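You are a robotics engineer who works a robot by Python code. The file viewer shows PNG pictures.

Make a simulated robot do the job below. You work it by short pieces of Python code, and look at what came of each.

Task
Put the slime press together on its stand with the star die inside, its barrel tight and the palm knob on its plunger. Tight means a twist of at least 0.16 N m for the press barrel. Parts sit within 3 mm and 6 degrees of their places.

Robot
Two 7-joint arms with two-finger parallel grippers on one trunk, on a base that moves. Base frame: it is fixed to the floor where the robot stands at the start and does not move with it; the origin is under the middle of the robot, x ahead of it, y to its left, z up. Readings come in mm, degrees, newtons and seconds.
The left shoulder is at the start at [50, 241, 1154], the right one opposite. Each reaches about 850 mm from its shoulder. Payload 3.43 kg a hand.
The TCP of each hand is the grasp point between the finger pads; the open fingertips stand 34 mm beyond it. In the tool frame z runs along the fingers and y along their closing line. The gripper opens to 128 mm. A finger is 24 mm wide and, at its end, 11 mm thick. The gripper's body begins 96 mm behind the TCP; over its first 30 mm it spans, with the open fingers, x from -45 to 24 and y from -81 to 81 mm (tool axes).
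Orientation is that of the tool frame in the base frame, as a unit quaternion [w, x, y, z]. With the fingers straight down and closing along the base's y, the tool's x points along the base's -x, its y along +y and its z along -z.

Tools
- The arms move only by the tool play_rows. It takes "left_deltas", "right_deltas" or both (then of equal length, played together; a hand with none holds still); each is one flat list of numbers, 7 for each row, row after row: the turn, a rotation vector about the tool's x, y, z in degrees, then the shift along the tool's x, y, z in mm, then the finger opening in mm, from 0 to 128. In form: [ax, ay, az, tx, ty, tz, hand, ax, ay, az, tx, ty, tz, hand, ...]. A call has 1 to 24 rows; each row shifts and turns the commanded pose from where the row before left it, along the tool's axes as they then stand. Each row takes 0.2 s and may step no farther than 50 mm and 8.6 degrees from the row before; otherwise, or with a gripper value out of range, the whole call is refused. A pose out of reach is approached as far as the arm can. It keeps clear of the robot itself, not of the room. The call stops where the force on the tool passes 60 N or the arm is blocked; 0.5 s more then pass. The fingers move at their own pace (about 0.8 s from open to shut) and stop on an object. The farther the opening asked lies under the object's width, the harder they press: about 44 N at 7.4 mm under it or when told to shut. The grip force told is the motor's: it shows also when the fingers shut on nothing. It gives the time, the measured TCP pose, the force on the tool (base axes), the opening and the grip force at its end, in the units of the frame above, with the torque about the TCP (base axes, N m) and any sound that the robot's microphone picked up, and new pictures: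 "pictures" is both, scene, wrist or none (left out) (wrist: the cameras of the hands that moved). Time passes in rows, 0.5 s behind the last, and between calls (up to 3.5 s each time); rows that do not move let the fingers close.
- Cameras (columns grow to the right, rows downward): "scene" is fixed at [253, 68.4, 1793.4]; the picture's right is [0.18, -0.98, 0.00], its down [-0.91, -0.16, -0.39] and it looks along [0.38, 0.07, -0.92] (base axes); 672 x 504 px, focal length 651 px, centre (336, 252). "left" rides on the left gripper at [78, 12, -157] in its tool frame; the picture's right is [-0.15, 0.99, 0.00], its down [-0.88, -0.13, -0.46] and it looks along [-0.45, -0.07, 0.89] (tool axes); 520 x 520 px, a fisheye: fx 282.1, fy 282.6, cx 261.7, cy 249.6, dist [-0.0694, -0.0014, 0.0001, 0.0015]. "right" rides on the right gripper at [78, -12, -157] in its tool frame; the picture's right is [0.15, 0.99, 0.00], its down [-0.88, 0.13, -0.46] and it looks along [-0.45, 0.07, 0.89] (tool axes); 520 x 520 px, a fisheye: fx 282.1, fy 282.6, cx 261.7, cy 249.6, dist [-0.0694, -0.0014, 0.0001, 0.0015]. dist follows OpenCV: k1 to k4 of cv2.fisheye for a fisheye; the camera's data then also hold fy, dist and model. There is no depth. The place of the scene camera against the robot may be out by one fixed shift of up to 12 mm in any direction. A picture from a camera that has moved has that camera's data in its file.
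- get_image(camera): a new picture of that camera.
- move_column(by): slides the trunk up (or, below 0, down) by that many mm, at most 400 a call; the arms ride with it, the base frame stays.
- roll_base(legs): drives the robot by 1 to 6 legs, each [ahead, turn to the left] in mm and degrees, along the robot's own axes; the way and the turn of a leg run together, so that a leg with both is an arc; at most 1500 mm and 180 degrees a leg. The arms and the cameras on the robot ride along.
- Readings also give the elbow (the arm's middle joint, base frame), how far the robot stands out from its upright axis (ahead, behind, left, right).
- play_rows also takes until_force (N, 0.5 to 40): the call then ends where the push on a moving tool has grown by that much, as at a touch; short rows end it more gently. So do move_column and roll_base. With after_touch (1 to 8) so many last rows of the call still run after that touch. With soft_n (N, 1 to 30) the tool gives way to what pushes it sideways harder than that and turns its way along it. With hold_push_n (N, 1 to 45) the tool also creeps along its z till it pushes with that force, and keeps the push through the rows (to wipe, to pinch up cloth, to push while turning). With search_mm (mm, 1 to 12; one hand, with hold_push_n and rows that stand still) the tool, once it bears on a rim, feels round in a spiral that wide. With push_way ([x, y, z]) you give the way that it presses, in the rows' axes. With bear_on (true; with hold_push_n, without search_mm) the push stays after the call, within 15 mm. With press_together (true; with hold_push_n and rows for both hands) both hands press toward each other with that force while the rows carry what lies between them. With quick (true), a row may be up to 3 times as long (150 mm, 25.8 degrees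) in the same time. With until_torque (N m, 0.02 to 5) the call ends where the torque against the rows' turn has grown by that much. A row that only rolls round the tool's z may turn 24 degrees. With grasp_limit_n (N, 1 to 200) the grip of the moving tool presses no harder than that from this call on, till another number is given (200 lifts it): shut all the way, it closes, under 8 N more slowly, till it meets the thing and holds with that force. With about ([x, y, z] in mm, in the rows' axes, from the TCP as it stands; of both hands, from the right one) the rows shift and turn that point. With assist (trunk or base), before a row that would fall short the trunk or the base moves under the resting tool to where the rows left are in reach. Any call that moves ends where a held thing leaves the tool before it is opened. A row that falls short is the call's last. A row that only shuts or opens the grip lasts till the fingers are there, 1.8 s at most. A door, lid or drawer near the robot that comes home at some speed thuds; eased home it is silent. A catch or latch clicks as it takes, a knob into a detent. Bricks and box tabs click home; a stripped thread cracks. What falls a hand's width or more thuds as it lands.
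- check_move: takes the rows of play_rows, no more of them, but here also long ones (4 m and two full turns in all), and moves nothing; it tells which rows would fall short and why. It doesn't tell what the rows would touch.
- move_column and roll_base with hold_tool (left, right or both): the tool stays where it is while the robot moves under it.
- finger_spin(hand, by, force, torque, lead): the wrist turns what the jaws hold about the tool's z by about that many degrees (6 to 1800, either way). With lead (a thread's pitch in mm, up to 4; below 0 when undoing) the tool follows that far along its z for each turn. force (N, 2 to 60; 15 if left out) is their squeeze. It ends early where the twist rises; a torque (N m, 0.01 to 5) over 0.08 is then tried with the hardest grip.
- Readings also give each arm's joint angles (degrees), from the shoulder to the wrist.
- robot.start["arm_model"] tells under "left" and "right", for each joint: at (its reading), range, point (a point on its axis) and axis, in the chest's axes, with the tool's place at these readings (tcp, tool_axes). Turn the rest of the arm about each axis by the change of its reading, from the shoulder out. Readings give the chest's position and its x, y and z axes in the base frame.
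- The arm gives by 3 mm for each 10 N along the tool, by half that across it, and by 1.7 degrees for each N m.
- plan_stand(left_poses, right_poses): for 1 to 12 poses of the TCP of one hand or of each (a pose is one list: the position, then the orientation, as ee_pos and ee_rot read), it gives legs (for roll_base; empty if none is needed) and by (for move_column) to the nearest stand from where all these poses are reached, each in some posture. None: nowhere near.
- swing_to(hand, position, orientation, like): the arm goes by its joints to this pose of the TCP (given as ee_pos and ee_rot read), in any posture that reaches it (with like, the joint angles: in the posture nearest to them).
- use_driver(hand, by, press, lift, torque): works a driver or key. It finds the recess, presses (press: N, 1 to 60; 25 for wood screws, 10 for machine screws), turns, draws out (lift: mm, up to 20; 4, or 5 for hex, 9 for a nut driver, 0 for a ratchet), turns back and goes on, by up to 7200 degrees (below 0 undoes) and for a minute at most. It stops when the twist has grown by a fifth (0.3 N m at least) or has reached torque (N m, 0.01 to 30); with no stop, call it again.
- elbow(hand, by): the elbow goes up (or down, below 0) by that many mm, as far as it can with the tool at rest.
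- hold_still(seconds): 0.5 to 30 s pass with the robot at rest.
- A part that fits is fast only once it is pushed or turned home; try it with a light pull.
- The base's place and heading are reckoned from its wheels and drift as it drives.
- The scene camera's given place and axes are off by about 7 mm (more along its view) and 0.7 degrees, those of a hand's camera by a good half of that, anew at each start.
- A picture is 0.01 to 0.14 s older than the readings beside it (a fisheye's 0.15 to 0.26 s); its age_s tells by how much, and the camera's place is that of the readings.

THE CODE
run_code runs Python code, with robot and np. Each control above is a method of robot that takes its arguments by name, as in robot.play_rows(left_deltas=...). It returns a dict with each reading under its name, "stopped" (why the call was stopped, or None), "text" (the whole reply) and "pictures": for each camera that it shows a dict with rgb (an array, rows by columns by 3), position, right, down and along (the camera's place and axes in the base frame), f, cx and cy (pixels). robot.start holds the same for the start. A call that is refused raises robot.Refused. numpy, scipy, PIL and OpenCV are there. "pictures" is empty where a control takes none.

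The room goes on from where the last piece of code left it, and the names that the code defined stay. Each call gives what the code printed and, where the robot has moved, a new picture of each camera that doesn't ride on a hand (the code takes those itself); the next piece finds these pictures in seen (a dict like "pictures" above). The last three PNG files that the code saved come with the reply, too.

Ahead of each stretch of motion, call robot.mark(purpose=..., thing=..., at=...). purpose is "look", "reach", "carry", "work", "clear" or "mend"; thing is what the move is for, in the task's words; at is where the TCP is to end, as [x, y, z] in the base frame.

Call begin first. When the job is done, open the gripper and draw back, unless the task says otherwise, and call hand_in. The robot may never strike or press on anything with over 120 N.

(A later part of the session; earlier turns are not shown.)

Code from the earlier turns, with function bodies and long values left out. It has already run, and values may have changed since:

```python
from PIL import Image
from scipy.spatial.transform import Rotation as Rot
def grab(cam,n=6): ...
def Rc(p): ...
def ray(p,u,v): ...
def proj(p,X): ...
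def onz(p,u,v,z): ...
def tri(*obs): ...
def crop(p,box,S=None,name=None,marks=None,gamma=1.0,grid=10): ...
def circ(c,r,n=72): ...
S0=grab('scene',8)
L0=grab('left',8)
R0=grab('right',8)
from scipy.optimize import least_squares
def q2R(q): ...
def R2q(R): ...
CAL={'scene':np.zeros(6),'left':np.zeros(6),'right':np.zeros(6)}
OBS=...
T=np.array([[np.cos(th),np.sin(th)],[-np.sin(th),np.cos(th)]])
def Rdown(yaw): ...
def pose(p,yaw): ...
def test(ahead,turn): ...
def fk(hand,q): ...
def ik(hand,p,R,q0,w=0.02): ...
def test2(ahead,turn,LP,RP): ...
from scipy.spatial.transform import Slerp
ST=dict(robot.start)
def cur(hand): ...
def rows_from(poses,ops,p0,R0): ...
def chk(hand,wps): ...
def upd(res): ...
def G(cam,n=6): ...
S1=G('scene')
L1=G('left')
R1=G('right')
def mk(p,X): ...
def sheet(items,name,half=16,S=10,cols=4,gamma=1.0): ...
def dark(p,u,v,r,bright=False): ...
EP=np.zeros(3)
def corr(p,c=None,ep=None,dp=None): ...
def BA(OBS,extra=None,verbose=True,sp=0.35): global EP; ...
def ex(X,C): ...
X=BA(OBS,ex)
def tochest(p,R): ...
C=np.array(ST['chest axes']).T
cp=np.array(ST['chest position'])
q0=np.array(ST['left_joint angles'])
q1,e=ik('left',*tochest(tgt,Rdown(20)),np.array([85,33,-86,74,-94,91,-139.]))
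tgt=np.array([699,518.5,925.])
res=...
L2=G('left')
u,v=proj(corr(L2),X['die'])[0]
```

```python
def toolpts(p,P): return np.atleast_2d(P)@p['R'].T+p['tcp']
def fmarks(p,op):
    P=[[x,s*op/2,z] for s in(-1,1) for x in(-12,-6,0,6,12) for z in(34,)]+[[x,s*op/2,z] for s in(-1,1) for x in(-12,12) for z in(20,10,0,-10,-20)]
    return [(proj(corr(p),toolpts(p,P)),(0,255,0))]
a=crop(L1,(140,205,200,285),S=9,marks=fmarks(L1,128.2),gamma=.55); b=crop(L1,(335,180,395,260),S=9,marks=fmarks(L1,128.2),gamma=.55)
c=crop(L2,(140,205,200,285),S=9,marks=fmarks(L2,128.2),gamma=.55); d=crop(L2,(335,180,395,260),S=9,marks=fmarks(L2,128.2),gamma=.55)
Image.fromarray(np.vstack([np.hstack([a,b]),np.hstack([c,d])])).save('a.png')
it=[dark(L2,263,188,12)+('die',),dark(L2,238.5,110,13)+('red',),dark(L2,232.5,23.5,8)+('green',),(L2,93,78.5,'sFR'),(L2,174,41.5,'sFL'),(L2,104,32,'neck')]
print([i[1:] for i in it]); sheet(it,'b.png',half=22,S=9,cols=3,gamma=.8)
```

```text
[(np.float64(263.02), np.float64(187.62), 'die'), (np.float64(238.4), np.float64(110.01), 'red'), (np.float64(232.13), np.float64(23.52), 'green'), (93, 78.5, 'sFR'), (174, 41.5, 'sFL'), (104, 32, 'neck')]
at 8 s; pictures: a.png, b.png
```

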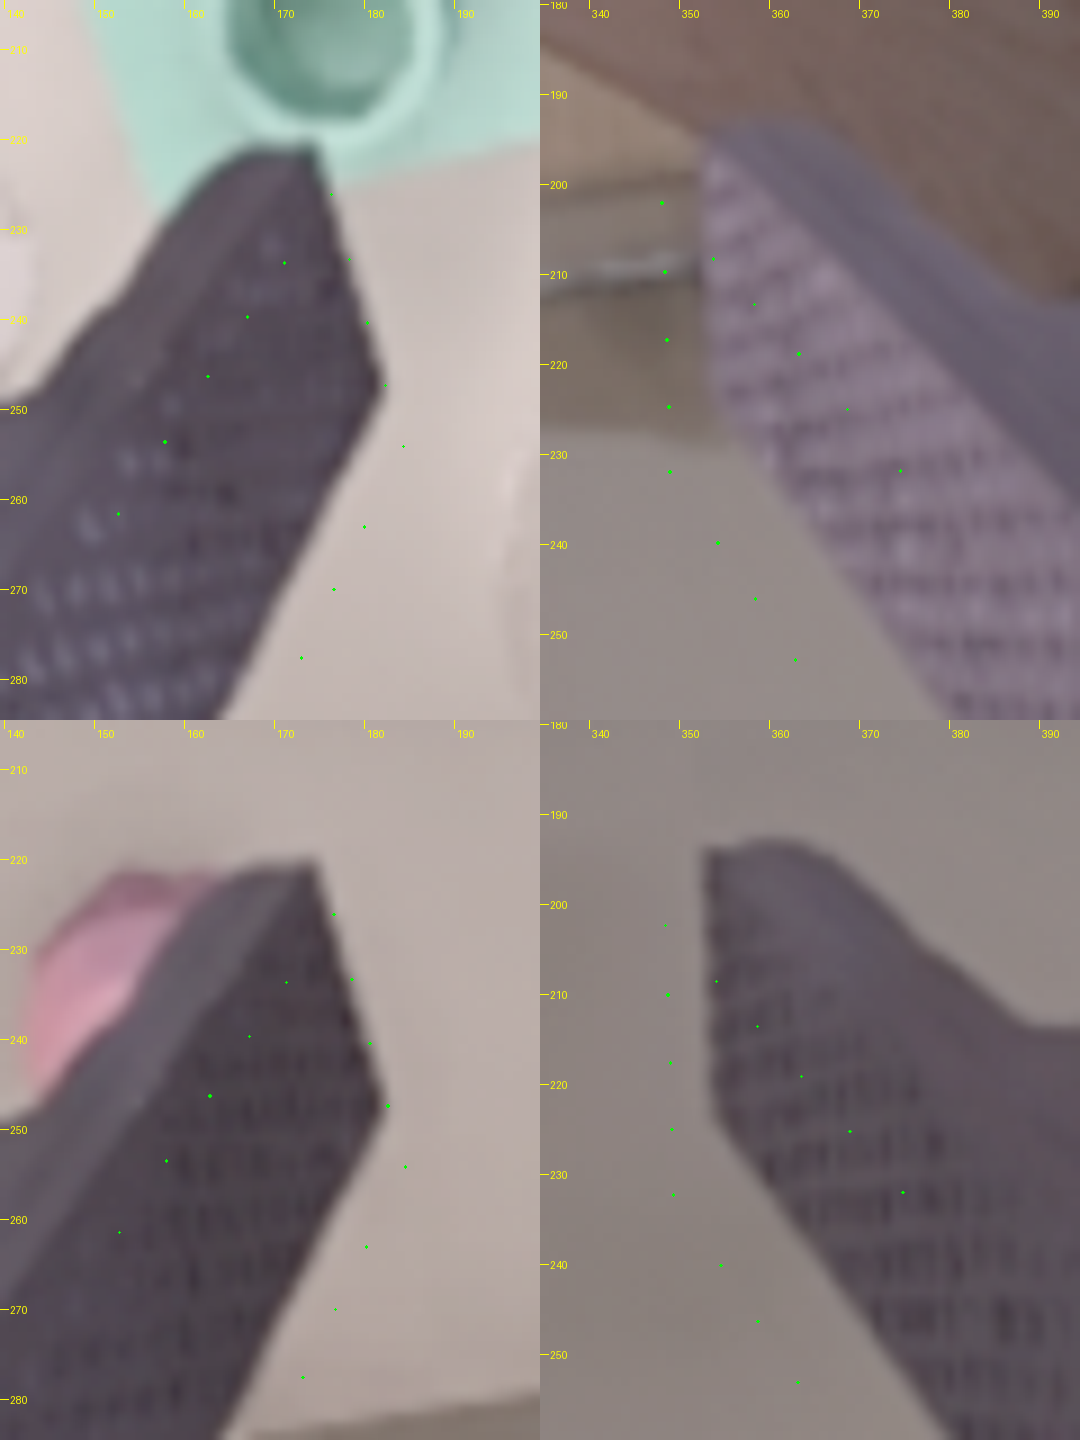

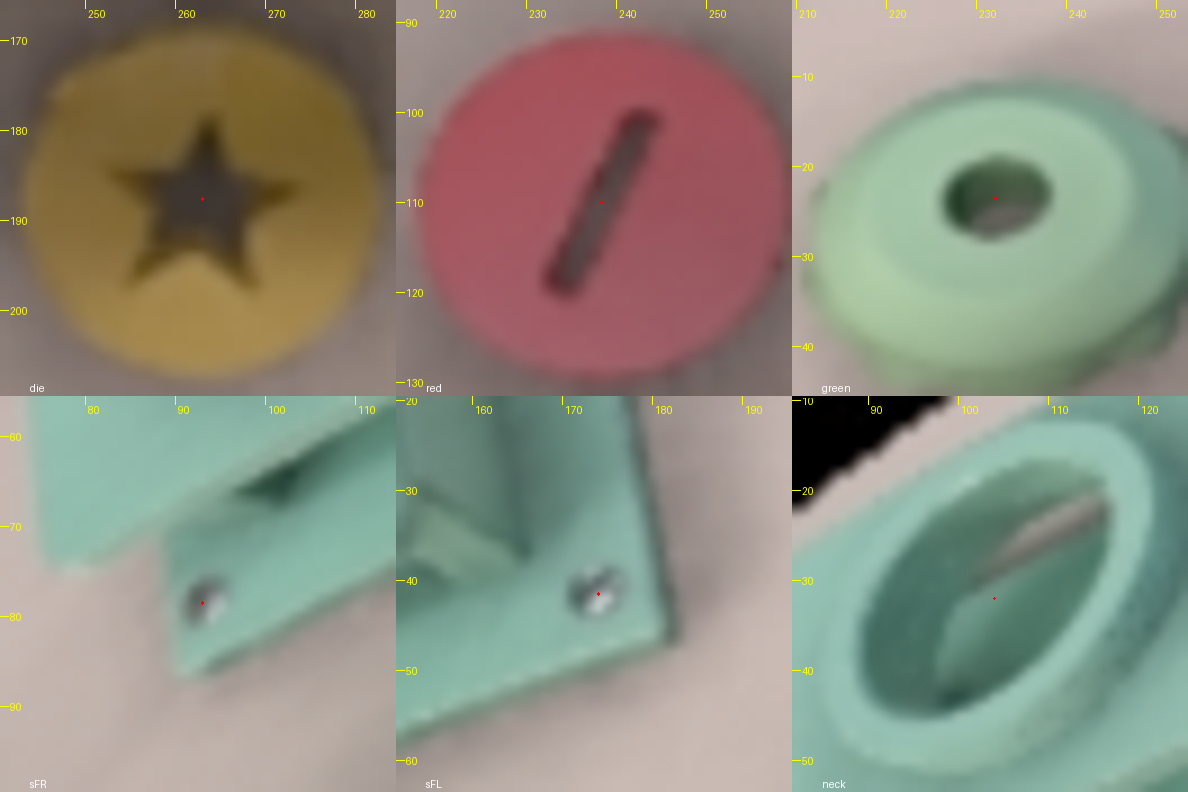

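```python
def fm0(p,op):
    P=[[x,s*op/2,z] for s in(-1,1) for x in(-12,-6,0,6,12) for z in(34,)]+[[x,s*op/2,z] for s in(-1,1) for x in(-12,12) for z in(20,10,0,-10,-20,-40,-60)]
    return [(proj(p,toolpts(p,P)),(0,255,0))]
a=crop(R1,(130,180,190,260),S=9,marks=fm0(R1,128),gamma=.7); b=crop(R1,(325,205,385,285),S=9,marks=fm0(R1,128),gamma=.7)
Image.fromarray(np.hstack([a,b])).save('a.png')
crop(L2,(70,180,470,340),S=3,marks=fm0(L2,128),gamma=.55,name='b.png',grid=20)
crop(R1,(50,180,450,340),S=3,marks=fm0(R1,128),gamma=.55,name='c.png',grid=20)
def bp_tool(p,u,v,z,c=False):
    o,d=ray(corr(p) if c else p,u,v); o=p['R'].T@(o-p['tcp']); d=p['R'].T@d; return o+d*(z-o[2])/d[2]
for uv in [(174.8,220.2),(182.3,248.2),(352.3,193.7),(353.7,224.2)]: print(bp_tool(L2,*uv,34).round(1))
for p in (L1,L2,R1): print((p['R'].T@(p['position']-p['tcp'])).round(2),(p['R'].T@Rc(p)).T.round(4).tolist())
```

```text
[ 15.8 -63.5  34. ]
[ -7.9 -63.7  34. ]
[17.7 69.1 34. ]
[-6.6 69.5 34. ]
[  78.21   11.69 -156.3 ] [[-0.1442, 0.9895, -0.0003], [-0.8807, -0.1285, -0.456], [-0.4513, -0.0655, 0.89]]
[  77.87   11.84 -156.3 ] [[-0.1435, 0.9897, 0.0025], [-0.8821, -0.1267, -0.4538], [-0.4488, -0.0673, 0.8911]]
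[  77.36  -10.69 -156.5 ] [[0.1466, 0.9892, -0.0009], [-0.8812, 0.1302, -0.4544], [-0.4494, 0.0674, 0.8908]]
at 8 s; pictures: a.png, b.png, c.png
```

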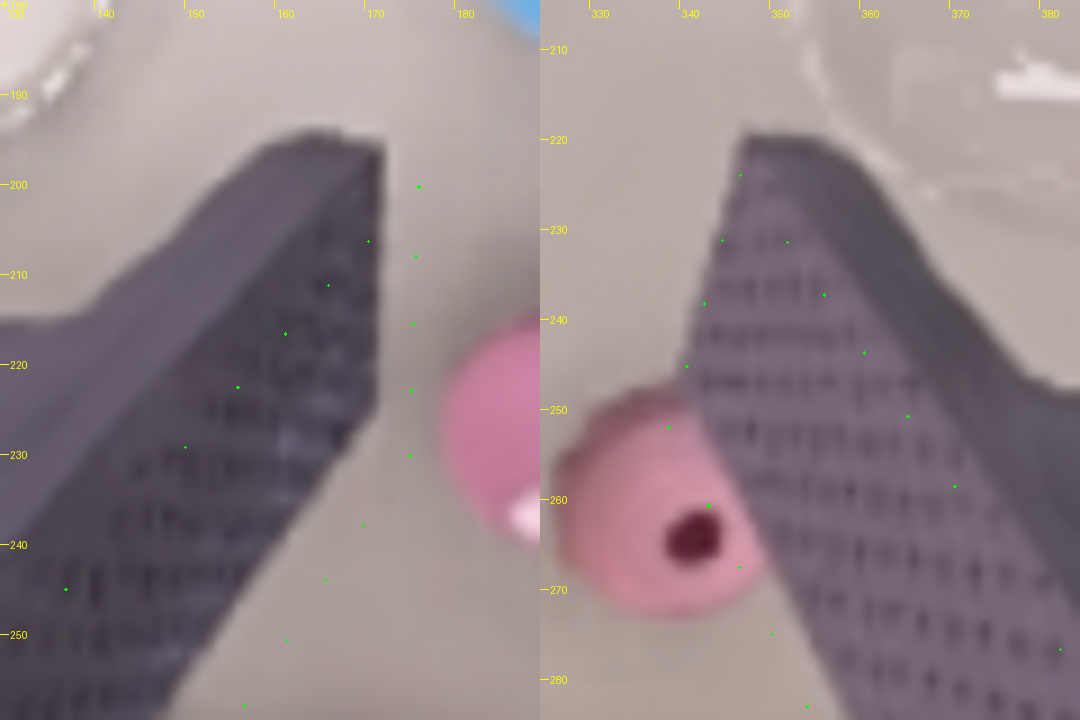

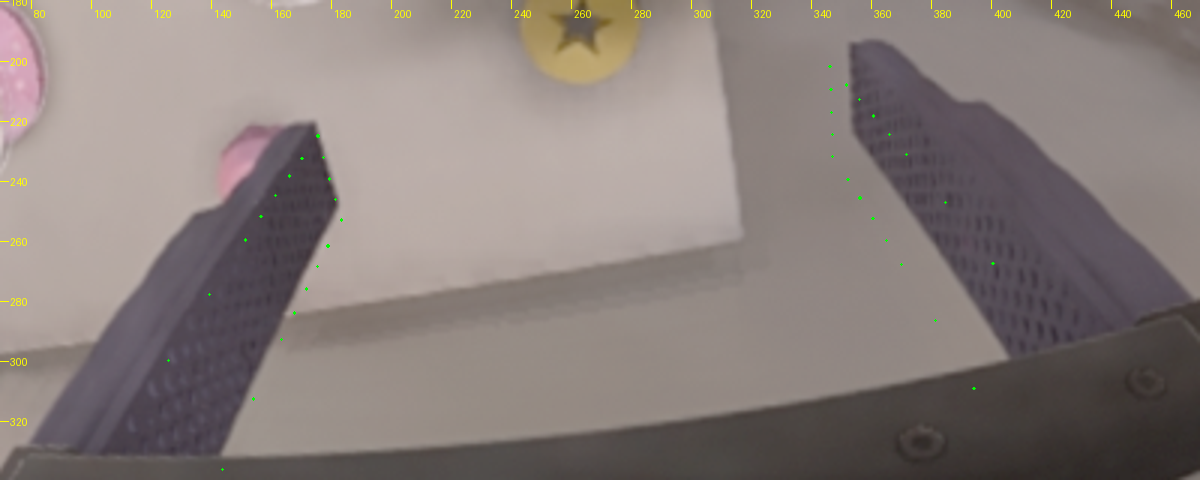

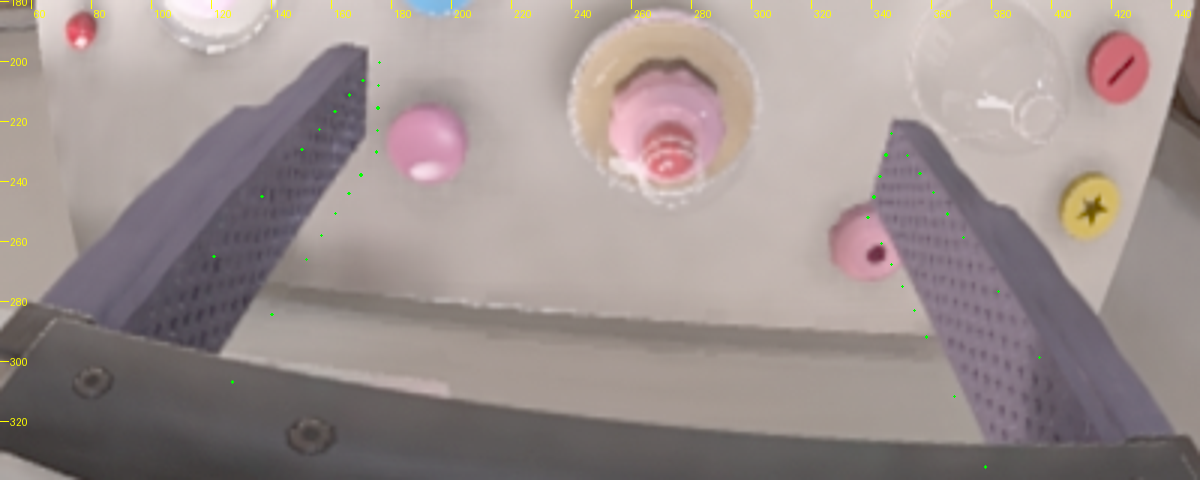

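```python
OBS['die']+=[(L2,262.95,187.7)]
OBS['red']+=[(L2,238.4,110.0)]
OBS['green']+=[(L2,232.3,23.4)]
OBS['sFR']+=[(L2,93.2,78.4)]
OBS['sFL']=[(L2,173.8,41.2),(L1,218.1,204.2),(L0,353.7,267.7)]
OBS['neck']+=[(L2,103.2,31.2,0.6)]
def ex(X,C): return [(X['sNL'][2]-X['sNR'][2])/.3,(X['sNL'][2]-X['sFR'][2])/.3,(X['sNL'][2]-X['sFL'][2])/.3,(X['red'][2]-X['die'][2])/.2,(X['blue'][2]-X['die'][2])/.2,(X['green'][2]-X['brown'][2])/.3,(X['green'][2]-X['pinkh'][2])/.3]
X=BA(OBS,ex)
for c in (False,True):
  print([bp_tool(L2,*uv,34,c).round(1).tolist() for uv in [(174.8,220.2),(182.3,248.2),(352.3,193.7),(353.7,224.2)]])
  print([bp_tool(R1,*uv,34,c).round(1).tolist() for uv in [(172.3,195.5),(171.3,225),(346.8,219.2),(339.7,247)]])
def bp_y(p,u,v,y):
    o,d=ray(p,u,v); o=p['R'].T@(o-p['tcp']); d=p['R'].T@d; return (o+d*(y-o[1])/d[1]).round(1)
print([bp_y(L2,*uv,-63.6).tolist() for uv in [(182.3,248.2),(164,284),(143,330),(174.8,220.2),(142,262),(96,328)]])
c=X['die']
ims=[crop(p,(int(u)-h,int(v)-h,int(u)+h,int(v)+h),S=540//(2*h),gamma=.7,marks=[(proj(corr(p),circ(c,22)),(255,0,0)),(proj(corr(p),circ(c-[0,0,5],22)),(0,255,255))]) for p,h in ((L2,27),(L1,15),(R1,15),(S0,18)) for u,v in proj(corr(p),c)]
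Image.fromarray(np.vstack([np.hstack(ims[:2]),np.hstack(ims[2:])])).save('a.png')
```

```text
cost 18.9 dof 72 EP [ 4.28 -0.25 -0.17]
scene [-1.69  0.39 -5.62 -0.01 -0.42  0.31] [3.75 3.76 3.24 0.21 0.2  0.2 ]
left [-2.31 -0.37  1.6  -0.04  0.01  0.21] [2.21 2.25 2.16 0.14 0.14 0.18]
right [ 2.1   1.12 -0.62 -0.26 -0.14 -0.04] [2.22 2.2  2.14 0.17 0.14 0.17]
neck [534.5 317.8 831.8] [2.3 2.2 2.5] maxres 0.2
sNL [484.3 358.6 769.6] [2.3 2.3 2.6] maxres 0.2
sNR [528.6 253.  769.6] [2.3 2.2 2.6] maxres 0.5
sFR [583.9 276.6 769.6] [2.3 2.2 2.6] maxres 0.1
red [618.7 474.2 774.2] [2.3 2.2 2.7] maxres 0.4
die [700.3 517.2 774.2] [2.4 2.3 2.7] maxres 0.2
green [514.4 446.4 779.5] [2.3 2.2 2.6] maxres 0.2
rod [610.7  -3.9 875.3] [2.5 2.4 2.7] maxres 0.2
brown [664.3 -70.1 779.5] [2.6 2.6 2.6] maxres 0.1
peg [675.8  71.6 815.6] [2.6 2.4 3.2] maxres 0.1
pist [610.3  -3.8 788.2] [2.8 2.5 3.7] maxres 0.2
pinkh [793.4 399.8 779.4] [2.5 2.3 2.6] maxres 0.2
blue [764.5 110.8 774.2] [2.5 2.4 2.7] maxres 0.1
knob [849.7 144.  783.8] [ 9.8  2.6 17.7] maxres 0.1
sFL [539.1 382.1 769.6] [2.3 2.2 2.6] maxres 0.1
dp [[-0.01, 0.0, -0.01, -0.0, -0.01, 0.01], [-0.0, 0.04, -0.04, -0.02, 0.01, 0.02], [-0.0, 0.04, -0.08, -0.01, -0.0, -0.02], [-0.1, -0.07, 0.04, 0.02, -0.03, 0.01], [0.04, -0.02, 0.07, -0.01, -0.0, 0.02], [0.06, 0.02, 0.02, -0.0, 0.02, -0.02]]
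[[15.8, -63.5, 34.0], [-7.9, -63.7, 34.0], [17.7, 69.1, 34.0], [-6.6, 69.5, 34.0]]
[[15.4, -67.1, 34.0], [-8.1, -67.2, 34.0], [15.8, 63.0, 34.0], [-7.6, 63.5, 34.0]]
[[16.2, -65.0, 34.0], [-7.3, -65.3, 34.0], [17.6, 66.5, 34.0], [-6.4, 66.9, 34.0]]
[[13.6, -65.7, 34.0], [-10.1, -65.8, 34.0], [14.0, 65.3, 34.0], [-9.6, 65.8, 34.0]]
[[-7.8, -63.6, 33.7], [-8.3, -63.6, -15.8], [-9.1, -63.6, -58.4], [15.7, -63.6, 34.2], [17.1, -63.6, -32.1], [18.6, -63.6, -88.6]]
at 8 s; pictures: a.png
```

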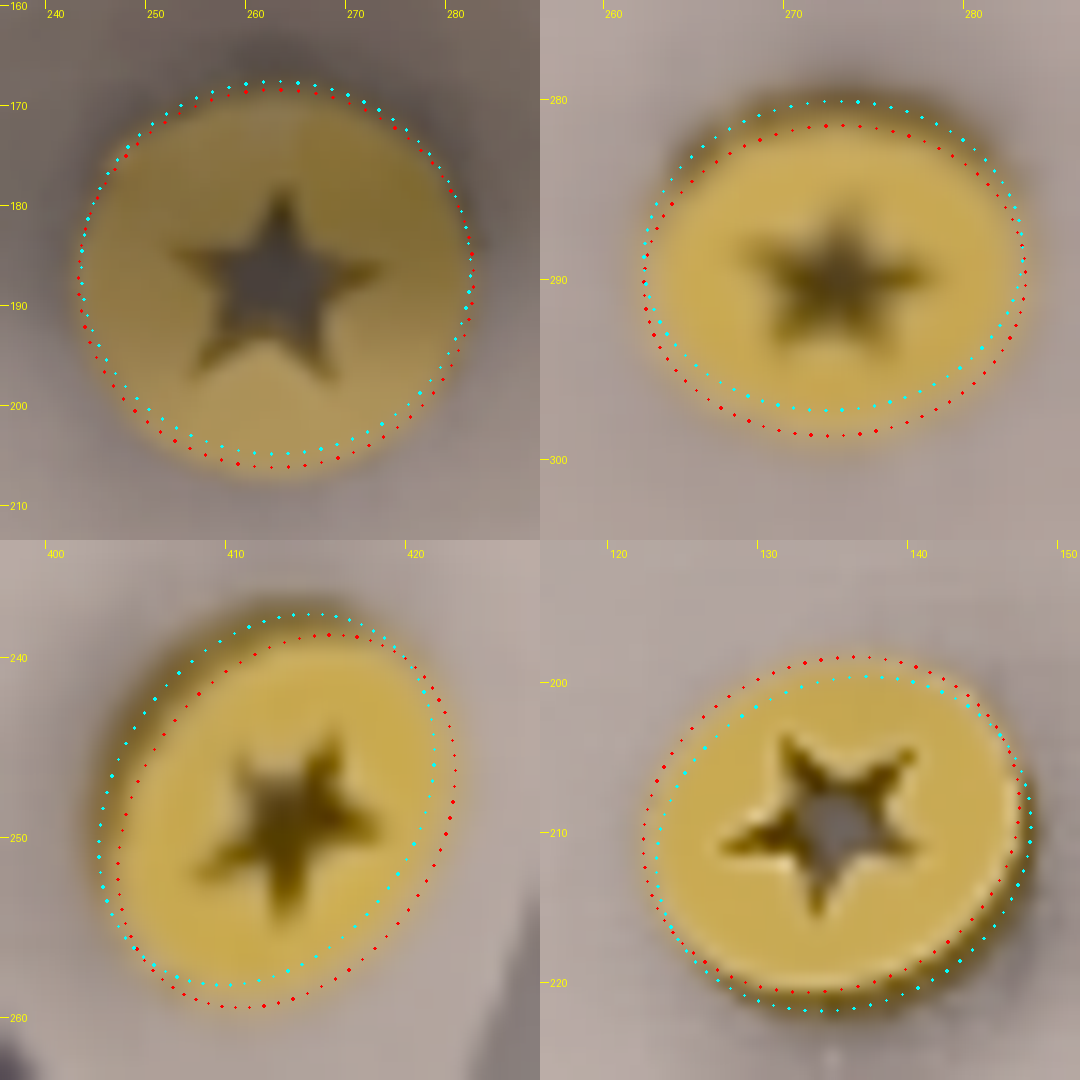

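```python
FING=[(L2,128.2,[(174.8,220.2),(182.3,248.2),(352.3,193.7),(353.7,224.2)]),(R1,128.0,[(172.3,195.5),(171.3,225),(346.8,219.2),(339.7,247)])]
NOM={'left':(np.array([78.0,11.8,-156.4]),L1['R'].T@Rc(L1)),'right':(np.array([77.6,-11.2,-156.5]),R1['R'].T@Rc(R1))}
def toolcam(p,c):
    q=dict(p); pos,R=p['R'].T@(p['position']-p['tcp']),p['R'].T@Rc(p)
    q['position']=pos+R@c[:3]; q['right'],q['down'],q['along']=(R@Rot.from_rotvec(np.radians(c[3:6])).as_matrix()).T; return q
X['fing']=np.array([0,1.75,34.]); OBS['fing']=[]
def exf(X,C):
    r=ex(X,C); x0,g,zt=X['fing']; r+=[x0/SX0,(g-1.75)/1.0,(zt-34)/0.7]
    for p,op,uv in FING:
        P=[[x0+sx*11.8,sy*(op/2+g),zt] for sy in(-1,1) for sx in(1,-1)]
        r+=list(((proj(toolcam(p,C[p['cam']]),P)-uv)/0.6).ravel())
    return r
_max=max
def max(*a,**k):
    if len(a)==1:
        a=list(a[0]); return _max(a,**k) if a else np.float64(0)
    return _max(*a,**k)
for SX0 in (0.2,3.0,1.5):
    X=BA(OBS,exf,verbose=(SX0==1.5)); print(SX0,X['fing'].round(1),X['die'].round(1),X['neck'].round(1),CAL['left'].round(1),CAL['right'].round(1))
# table corners
crop(L2,(285,235,345,285),S=12,name='a.png',gamma=.8); crop(S0,(90,150,130,185),S=18,name='b.png',gamma=.8); crop(L1,(240,100,290,140),S=14,name='c.png')
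```

```text
0.2 [ 0.   1.9 34. ] [704.6 518.  774.8] [537.9 319.3 832.4] [-2.5  4.5  3.4  0.   0.   0.5] [ 2.5  2.4 -0.1 -0.4 -0.3  0.2]
3.0 [ 2.4  1.8 34. ] [702.5 517.3 774.4] [535.8 318.5 832.1] [-2.8  2.5  2.7  0.1  0.   0.5] [ 2.8  0.4 -0.7 -0.4 -0.3  0.2]
cost 29.0 dof 88 EP [ 3.26  2.   -0.2 ]
scene [-1.14 -0.17 -3.88  0.07 -0.37  0.53] [3.44 3.53 2.48 0.2  0.19 0.15]
left [-2.64  3.48  3.06  0.05  0.02  0.49] [0.61 1.22 1.59 0.13 0.13 0.12]
right [ 2.63  1.45 -0.43 -0.4  -0.31  0.17] [0.56 1.24 1.59 0.16 0.12 0.11]
neck [536.9 318.9 832.2] [1.4 0.8 1.7] maxres 0.2
sNL [486.9 360.  770. ] [1.4 0.9 1.8] maxres 0.2
sNR [530.7 254.3 770. ] [1.4 0.8 1.8] maxres 0.4
sFR [586.1 277.6 770. ] [1.4 0.8 1.8] maxres 0.1
red [621.8 475.  774.6] [1.4 0.8 1.9] maxres 0.4
die [703.5 517.7 774.6] [1.5 0.8 1.9] maxres 0.2
green [517.4 447.6 779.9] [1.4 0.8 1.8] maxres 0.2
rod [611.2  -2.6 875.8] [1.6 1.1 2. ] maxres 0.2
brown [664.7 -69.1 779.9] [1.7 1.2 1.8] maxres 0.1
peg [676.7  72.5 816.4] [1.9 1.1 2.6] maxres 0.1
pist [611.   -2.5 788.6] [2.  1.1 3.2] maxres 0.2
pinkh [796.  399.9 779.8] [1.6 0.9 1.8] maxres 0.1
blue [765.7 111.2 774.6] [1.6 1.  1.9] maxres 0.0
knob [850.8 143.9 784.9] [ 9.7  1.5 17.6] maxres 0.1
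sFL [541.8 383.2 770. ] [1.4 0.8 1.8] maxres 0.2
fing [ 1.2  1.8 34. ] [1.2 0.5 0.7] maxres 0.0
dp [[-0.01, -0.0, -0.01, 0.0, -0.01, 0.01], [0.02, -0.02, -0.03, -0.0, 0.01, 0.01], [-0.03, 0.06, -0.04, -0.0, -0.01, -0.01], [-0.0, -0.07, -0.0, 0.01, -0.0, 0.01], [0.01, 0.12, 0.13, -0.04, -0.01, 0.03], [-0.06, -0.08, -0.05, 0.02, -0.0, -0.02]]
1.5 [ 1.2  1.8 34. ] [703.5 517.7 774.6] [536.9 318.9 832.2] [-2.6  3.5  3.1  0.1  0.   0.5] [ 2.6  1.4 -0.4 -0.4 -0.3  0.2]
at 8 s; pictures: a.png, b.png, c.png
```

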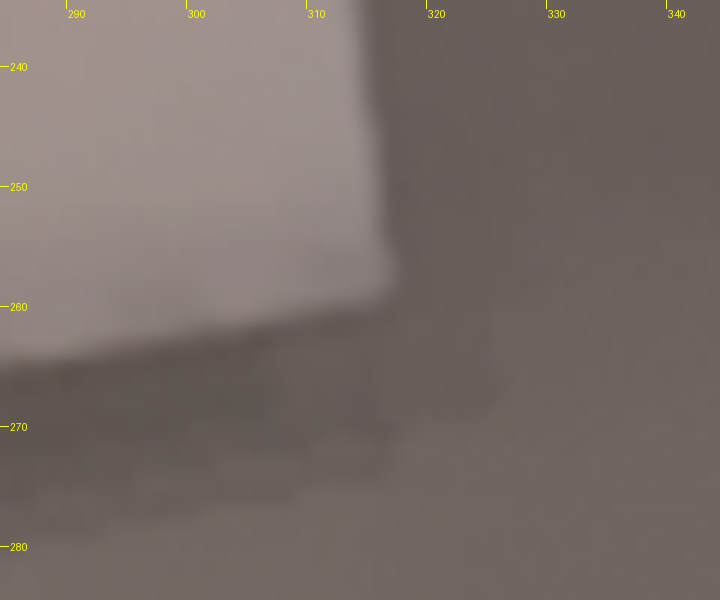

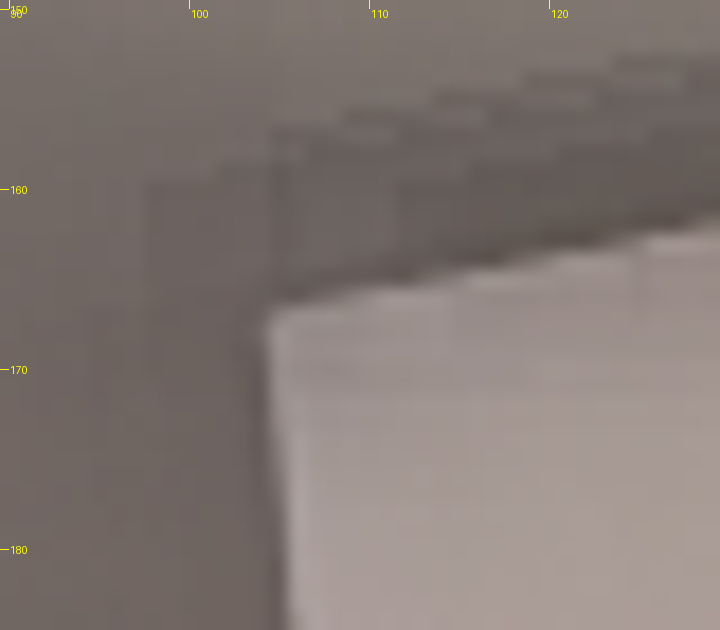

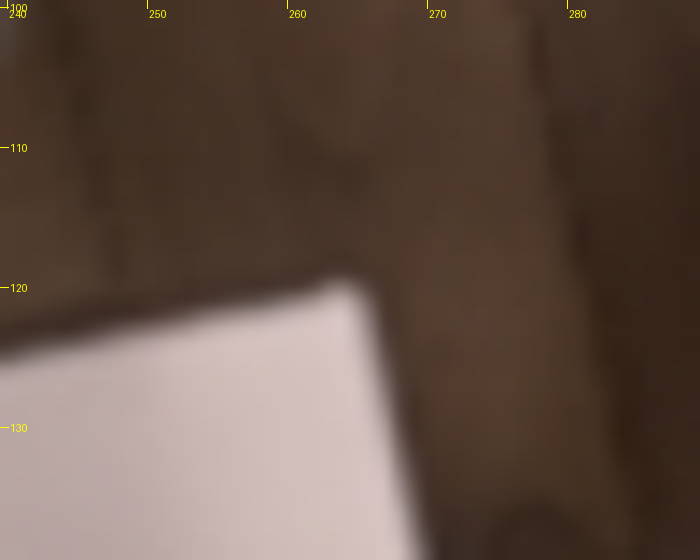

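```python
print(tri((corr(L2),317.3,259.5),(corr(S0),104.3,166.6)))
from scipy.interpolate import PchipInterpolator, CubicSpline
def yaw_of(R): return np.degrees(np.arctan2(-R[1,0],-R[0,0]))
def path(hand,wps,n=None,step=32,rstep=6.0,op=None,opspan=(0,0.8),start=None):
    """wps: list of (pos,yaw or R); smooth curve with eased speed. returns poses, openings"""
    p0,R0_=start or cur(hand)
    P=np.array([p0]+[np.array(w[0],float) for w in wps]); Rs=[R0_]+[Rdown(w[1]) if np.isscalar(w[1]) else w[1] for w in wps]
    ang=np.array([np.degrees(Rot.from_matrix(Rs[i].T@Rs[i+1]).magnitude()) for i in range(len(wps))])
    seg=np.maximum(np.linalg.norm(np.diff(P,axis=0),axis=1)/step,ang/rstep)+1e-6
    s=np.r_[0,np.cumsum(seg)]; cs=PchipInterpolator(s,P) if len(P)>2 else (lambda t: P[0]+(P[1]-P[0])*t/s[-1]); sl=Slerp(s,Rot.from_matrix(np.array(Rs)))
    n=n or int(np.ceil(s[-1]))+2
    w=np.minimum(1,np.minimum((np.arange(n)+0.8)/2.2,(n-np.arange(n)-0.4)/2.8)); t=np.cumsum(w)/w.sum()*s[-1]; t=np.minimum(t,s[-1])
    poses=[(np.array(cs(ti)),sl(ti).as_matrix()) for ti in t]
    o0=OP[hand]; o1=o0 if op is None else op
    fr=np.clip(((np.arange(n)+1)/n-opspan[0])/(opspan[1]-opspan[0]),0,1)
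    return poses,list(o0+(o1-o0)*fr),(p0,R0_)
OP={'left':128.,'right':128.}
def brief(res,hands):
    print('t',res.get('time'),'stopped:',res['stopped'])
    for h in hands: print(h,res[h+'_ee_pos'],'yaw',round(yaw_of(q2R(res[h+'_ee_rot'])),2),'z',q2R(res[h+'_ee_rot'])[:,2].round(4),'F',res[h+'_wrist_force'],'T',res[h+'_wrist_torque'],'op',res[h+'_opening'],'grip',res[h+'_finger_force'],'q',res[h+'_joint angles'])
    known=('time','left_','right_','trunk','robot x','stands','chest')
    for l in res['text'].split('\n'):
        if not l.startswith(known): print('  >',l)
def play(check=True,**kw):
    hs=[h for h in('left','right') if h in kw]; a={}; last={}
    for h in hs:
        poses,ops,(p0,R0_)=kw.pop(h); a[h+'_deltas']=rows_from(poses,ops,p0,R0_); last[h]=ops[-1]
    if check:
        c=robot.check_move(**a)
        if 'every row is in reach' not in c['text']: print('CHECK:',c['text']); return None
    res=upd(robot.play_rows(**a,**kw)); OP.update(last); brief(res,hs); return res
robot.mark(purpose='reach',thing='star die',at=[704,518,801])
res=play(left=path('left',[([704,517.8,828],20)],op=66,step=28))
L3=G('left')
def fmarks(p,op,zs=(20,0)):
    x0,g,zt=X['fing']
    P=[[x0+x,s*(op/2+g),zt] for s in(-1,1) for x in(-12,-6,0,6,12)]
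    return [(proj(corr(p),toolpts(p,P)),(0,255,0))]
crop(L3,(190,150,350,290),name='a.png',gamma=.7,marks=[(proj(corr(L3),circ(X['die'],22.2)),(255,0,0))]+mk(L3,X)+fmarks(L3,ST['left_opening']))
```

```text
(array([791. , 610. , 750.9]), [0.6, 0.6])
t 10.0 stopped: None
left [703.9, 518.3, 827.6] yaw 20.15 z [ 0.0043 -0.0013 -1.    ] F [-0.1, -0.2, -0.5] T [0.01, -0.03, 0.02] op 66.5 grip 0.0 q [79.5, 31.5, -88.7, 71.3, -97.2, 83.0, -139.4]
  > left joints allow a turn about the tool's z of: [30.0, -310.0]
at 10 s; pictures: scene, a.png
```

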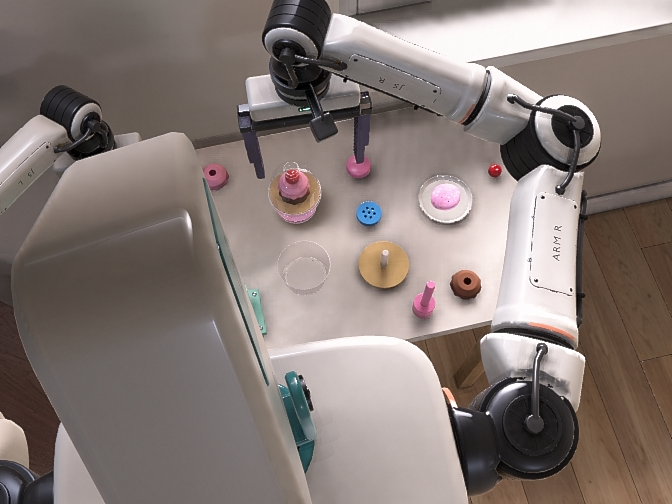

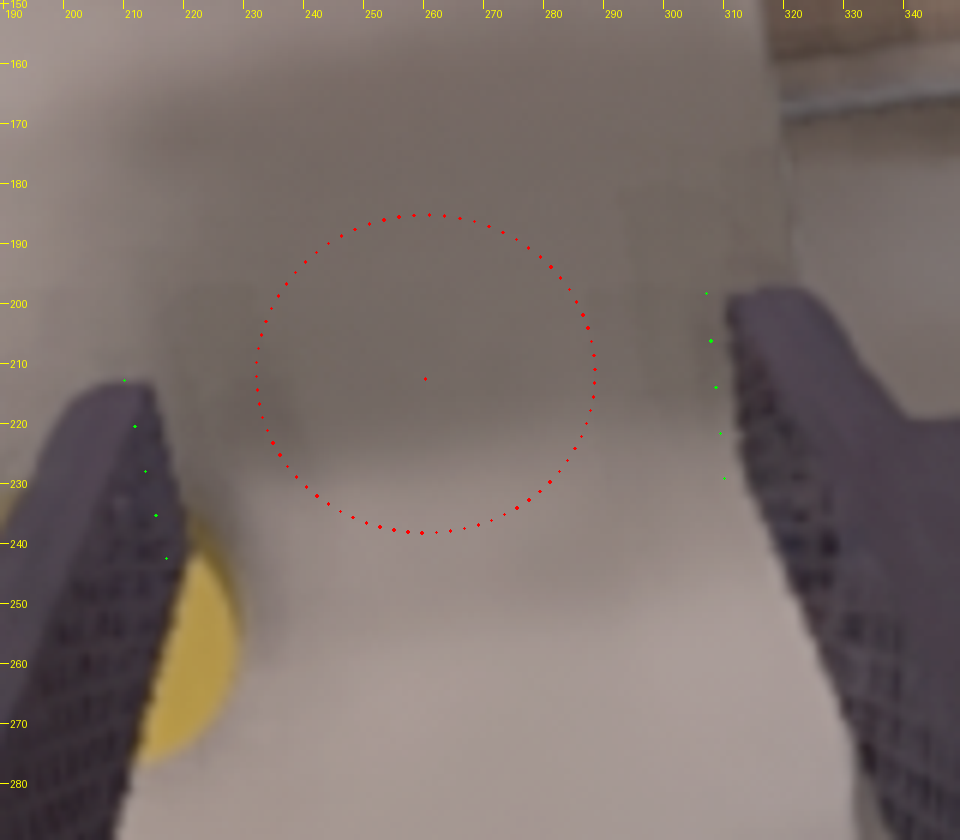

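```python
L3b=G('left'); R3=G('right')
crop(L3b,(0,0,520,400),S=2,name='a.png',gamma=.7,marks=mk(L3b,X),grid=40)
crop(R3,(240,60,480,320),S=4,name='b.png',gamma=.8,marks=mk(R3,X),grid=20)
print(res['text'])
print({k:v for k,v in L3b.items() if k!='rgb'})
```

```text
time: 10.0
left_ee_pos: [703.9, 518.3, 827.6]
left_ee_rot: [0.002, -0.175, 0.985, -0.001]
left_wrist_force: [-0.1, -0.2, -0.5]
left_wrist_torque: [0.01, -0.03, 0.02]
left_opening: 66.5
left_finger_force: 0.0
left_joint angles: [79.5, 31.5, -88.7, 71.3, -97.2, 83.0, -139.4]
left_elbow: [419.0, 603.9, 1102.0]
right_ee_pos: [715.3, 197.0, 1033.8]
right_ee_rot: [0.0, -0.17, 0.985, 0.0]
right_wrist_force: [-0.1, -0.5, -0.7]
right_wrist_torque: [-0.01, 0.01, 0.0]
right_opening: 128.0
right_finger_force: 0.0
right_joint angles: [93.8, 24.8, -73.7, 91.3, -86.0, 107.7, -112.3]
right_elbow: [682.0, -86.7, 1177.8]
left joints allow a turn about the tool's z of: [30.0, -310.0]
trunk travel left (down, up): [-325.0, 76.0]
robot x, y, heading: [244.6, 131.1, 19.8]
stands out: [609.0, 280.0, 449.0, 421.0]
chest position: [245.0, 132.2, 1151.6]
chest axes: [[0.9419, 0.3358, 0.0], [-0.3358, 0.9419, 0.0], [0.0, 0.0, 1.0]]
{'position': array([625.2, 504.9, 984.2]), 'right': array([-2.037e-01,  9.790e-01, -7.000e-04]), 'down': array([0.87  , 0.1813, 0.4586]), 'along': array([ 0.4491,  0.0927, -0.8887]), 'f': 282.1, 'cx': 261.7, 'cy': 249.6, 'fy': 282.6, 'dist': array([-0.0694, -0.0014,  0.0001,  0.0015]), 'model': 'fisheye', 'age_s': 0.171, 'cam': 'left', 'tcp': array([703.9, 518.3, 827.6]), 'R': array([[-0.93879433, -0.34445149,  0.00428634],
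       [-0.34445949,  0.93880033, -0.00126892],
       [-0.00358693, -0.00266772, -0.99999001]])}
at 10 s; pictures: a.png, b.png
```

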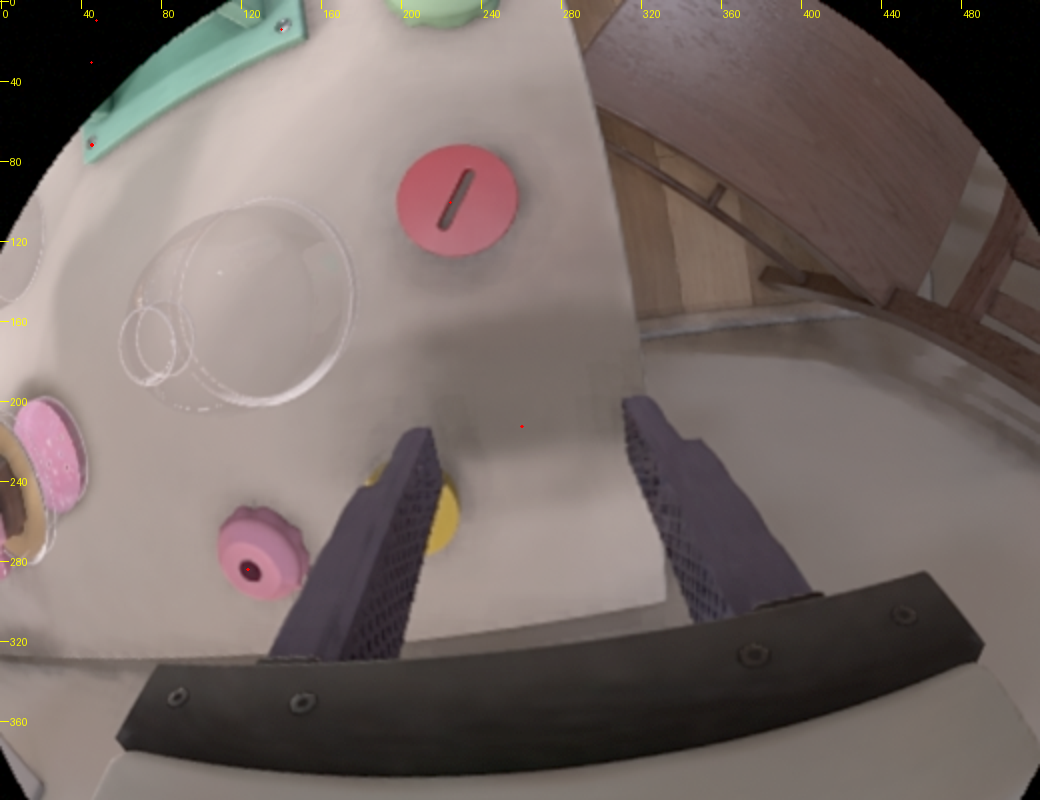

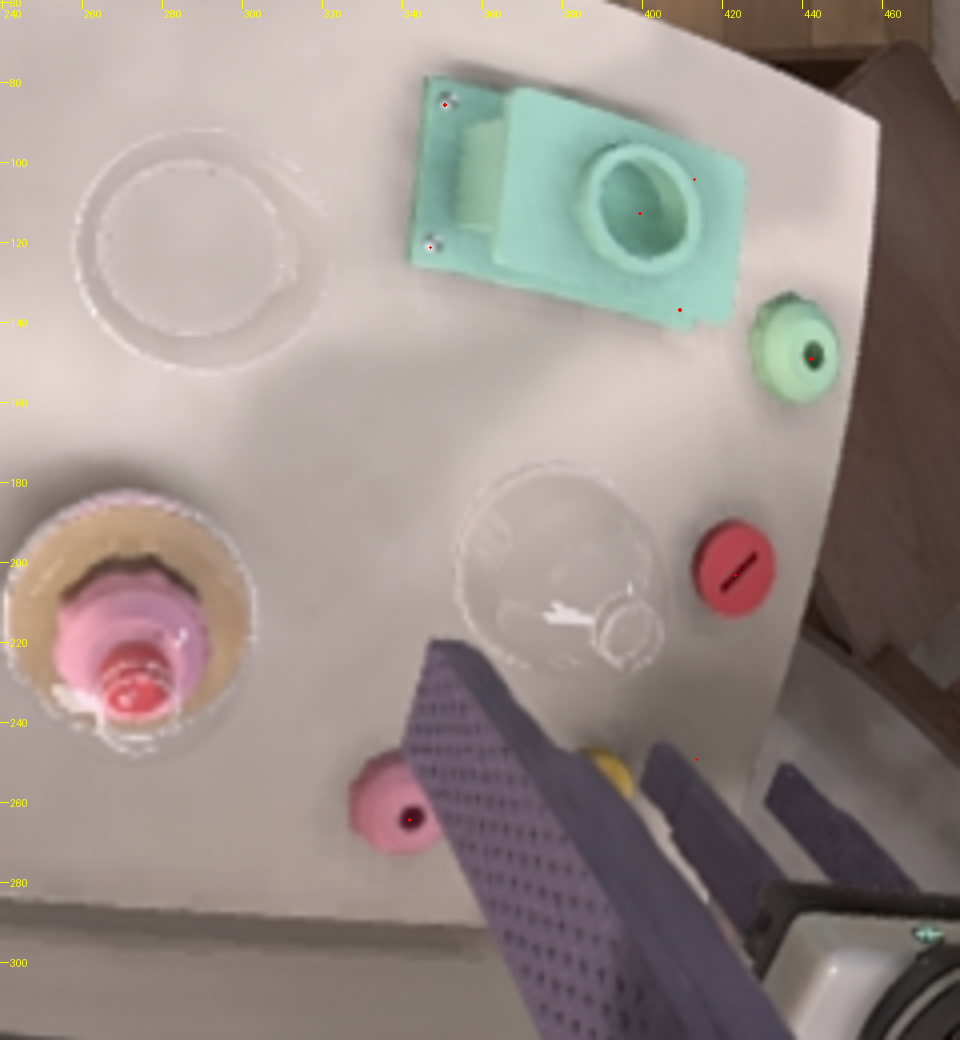

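```python
print('table',tri((corr(L1),265.6,119.6),(corr(R3),459.6,90.3)))
l3=corr(L3b)
pts=[(221.5,241.5),(226,246.5),(228.7,253),(228.7,260),(226.5,267),(221.5,273),(214,276.3)]
P=np.array([onz(l3,u,v,774.6) for u,v in pts])
s=least_squares(lambda c: np.linalg.norm(P[:,:2]-c,axis=1)-22.2,[750,490]); print(s.x,s.fun.round(2))
D2=np.r_[s.x,774.6]
crop(L3b,(165,215,245,295),name='a.png',gamma=.7,marks=[(proj(l3,circ(D2,22.2)),(255,0,0)),(proj(l3,circ(D2-[0,0,7],22.2)),(0,255,255))])
crop(R3,(370,235,420,285),name='b.png',S=14,gamma=.7,marks=[(proj(corr(R3),circ(D2,22.2)),(255,0,0)),(proj(corr(R3),circ(D2-[0,0,7],22.2)),(0,255,255))])
print('dome',onz(l3,131,150,762), 'pink',X['pinkh'])
```

```text
table (array([376.8, 438.1, 761.2]), [0.2, 0.2])
[751.11146198 477.20342492] [-0.49  0.07  0.27  0.01  0.09  0.17 -0.44]
dome [670.21002125 399.03600636 762.        ] pink [796.0058865  399.93529727 779.83049354]
at 10 s; pictures: a.png, b.png
```

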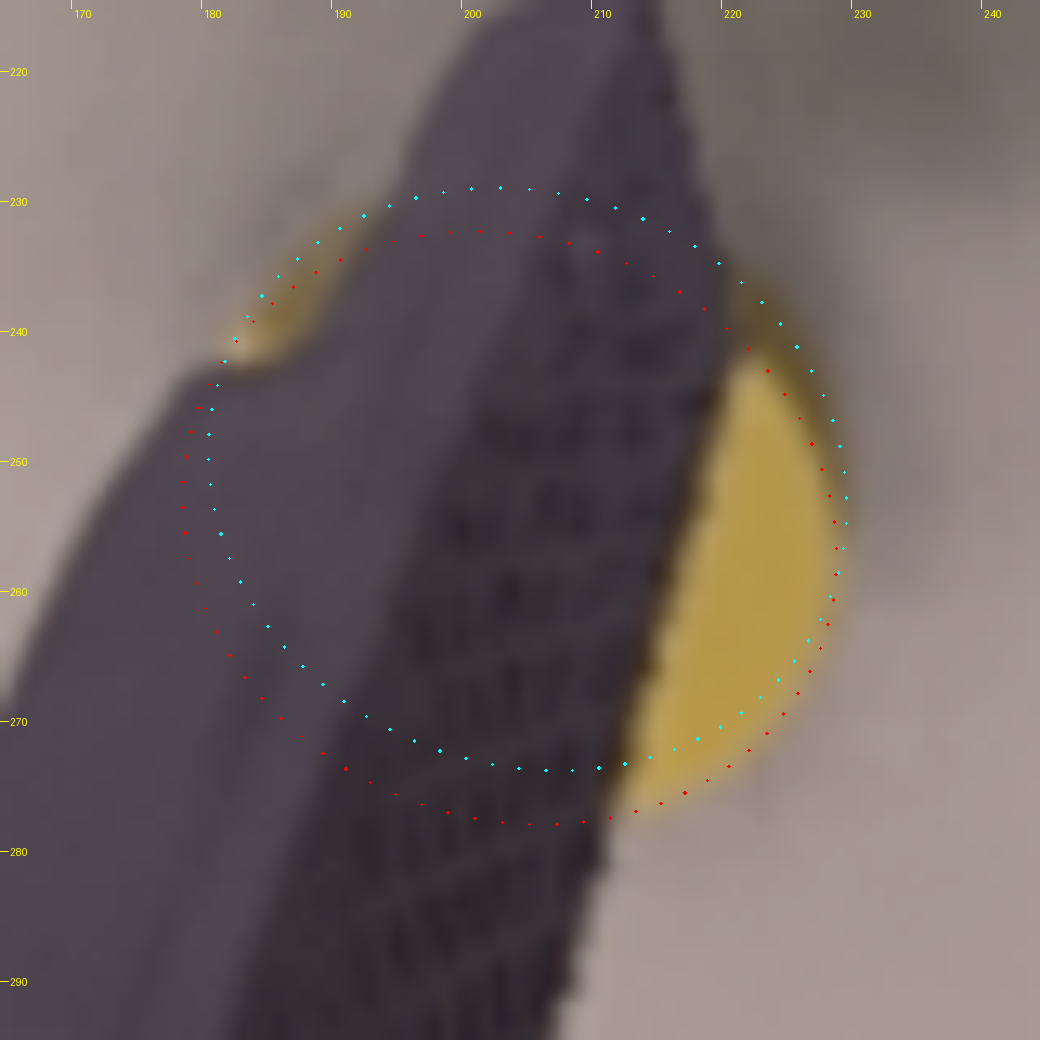

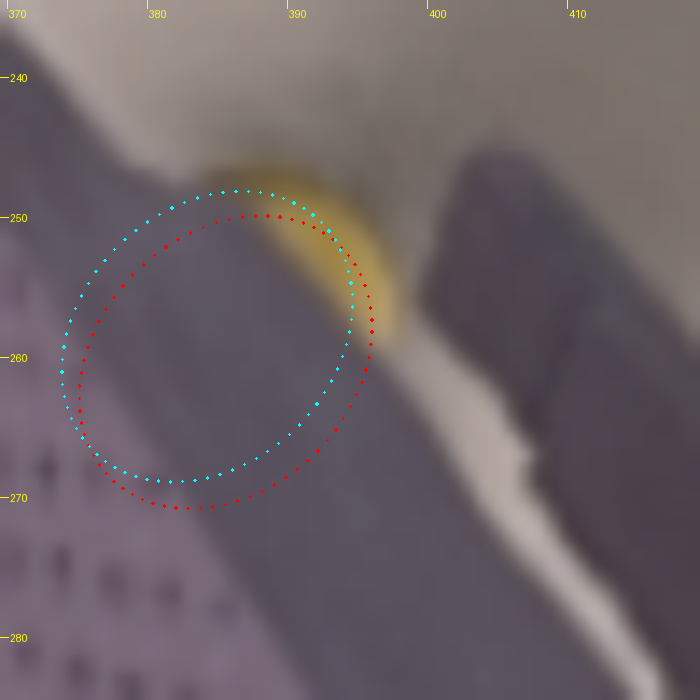

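```python
robot.mark(purpose='reach',thing='star die',at=[751,477,801])
res=play(left=path('left',[([733,492,827],20),([751.5,477.3,820],20)],op=62,step=22))
L4=G('left')
crop(L4,(190,150,350,290),name='a.png',gamma=.7,marks=[(proj(corr(L4),circ(D2,22.2)),(255,0,0))]+fmarks(L4,ST['left_opening']))
crop(L4,(0,0,520,400),S=2,name='b.png',gamma=.7,marks=mk(L4,X),grid=40)
```

```text
t 11.5 stopped: None
left [750.5, 476.7, 820.4] yaw 20.15 z [-0.0056 -0.003  -1.    ] F [-0.5, -0.5, 0.2] T [0.02, 0.01, -0.02] op 62.2 grip 0.1 q [79.5, 18.3, -88.7, 55.4, -96.9, 83.0, -142.0]
  > left joints allow a turn about the tool's z of: [30.0, -310.0]
at 12 s; pictures: scene, a.png, b.png
```

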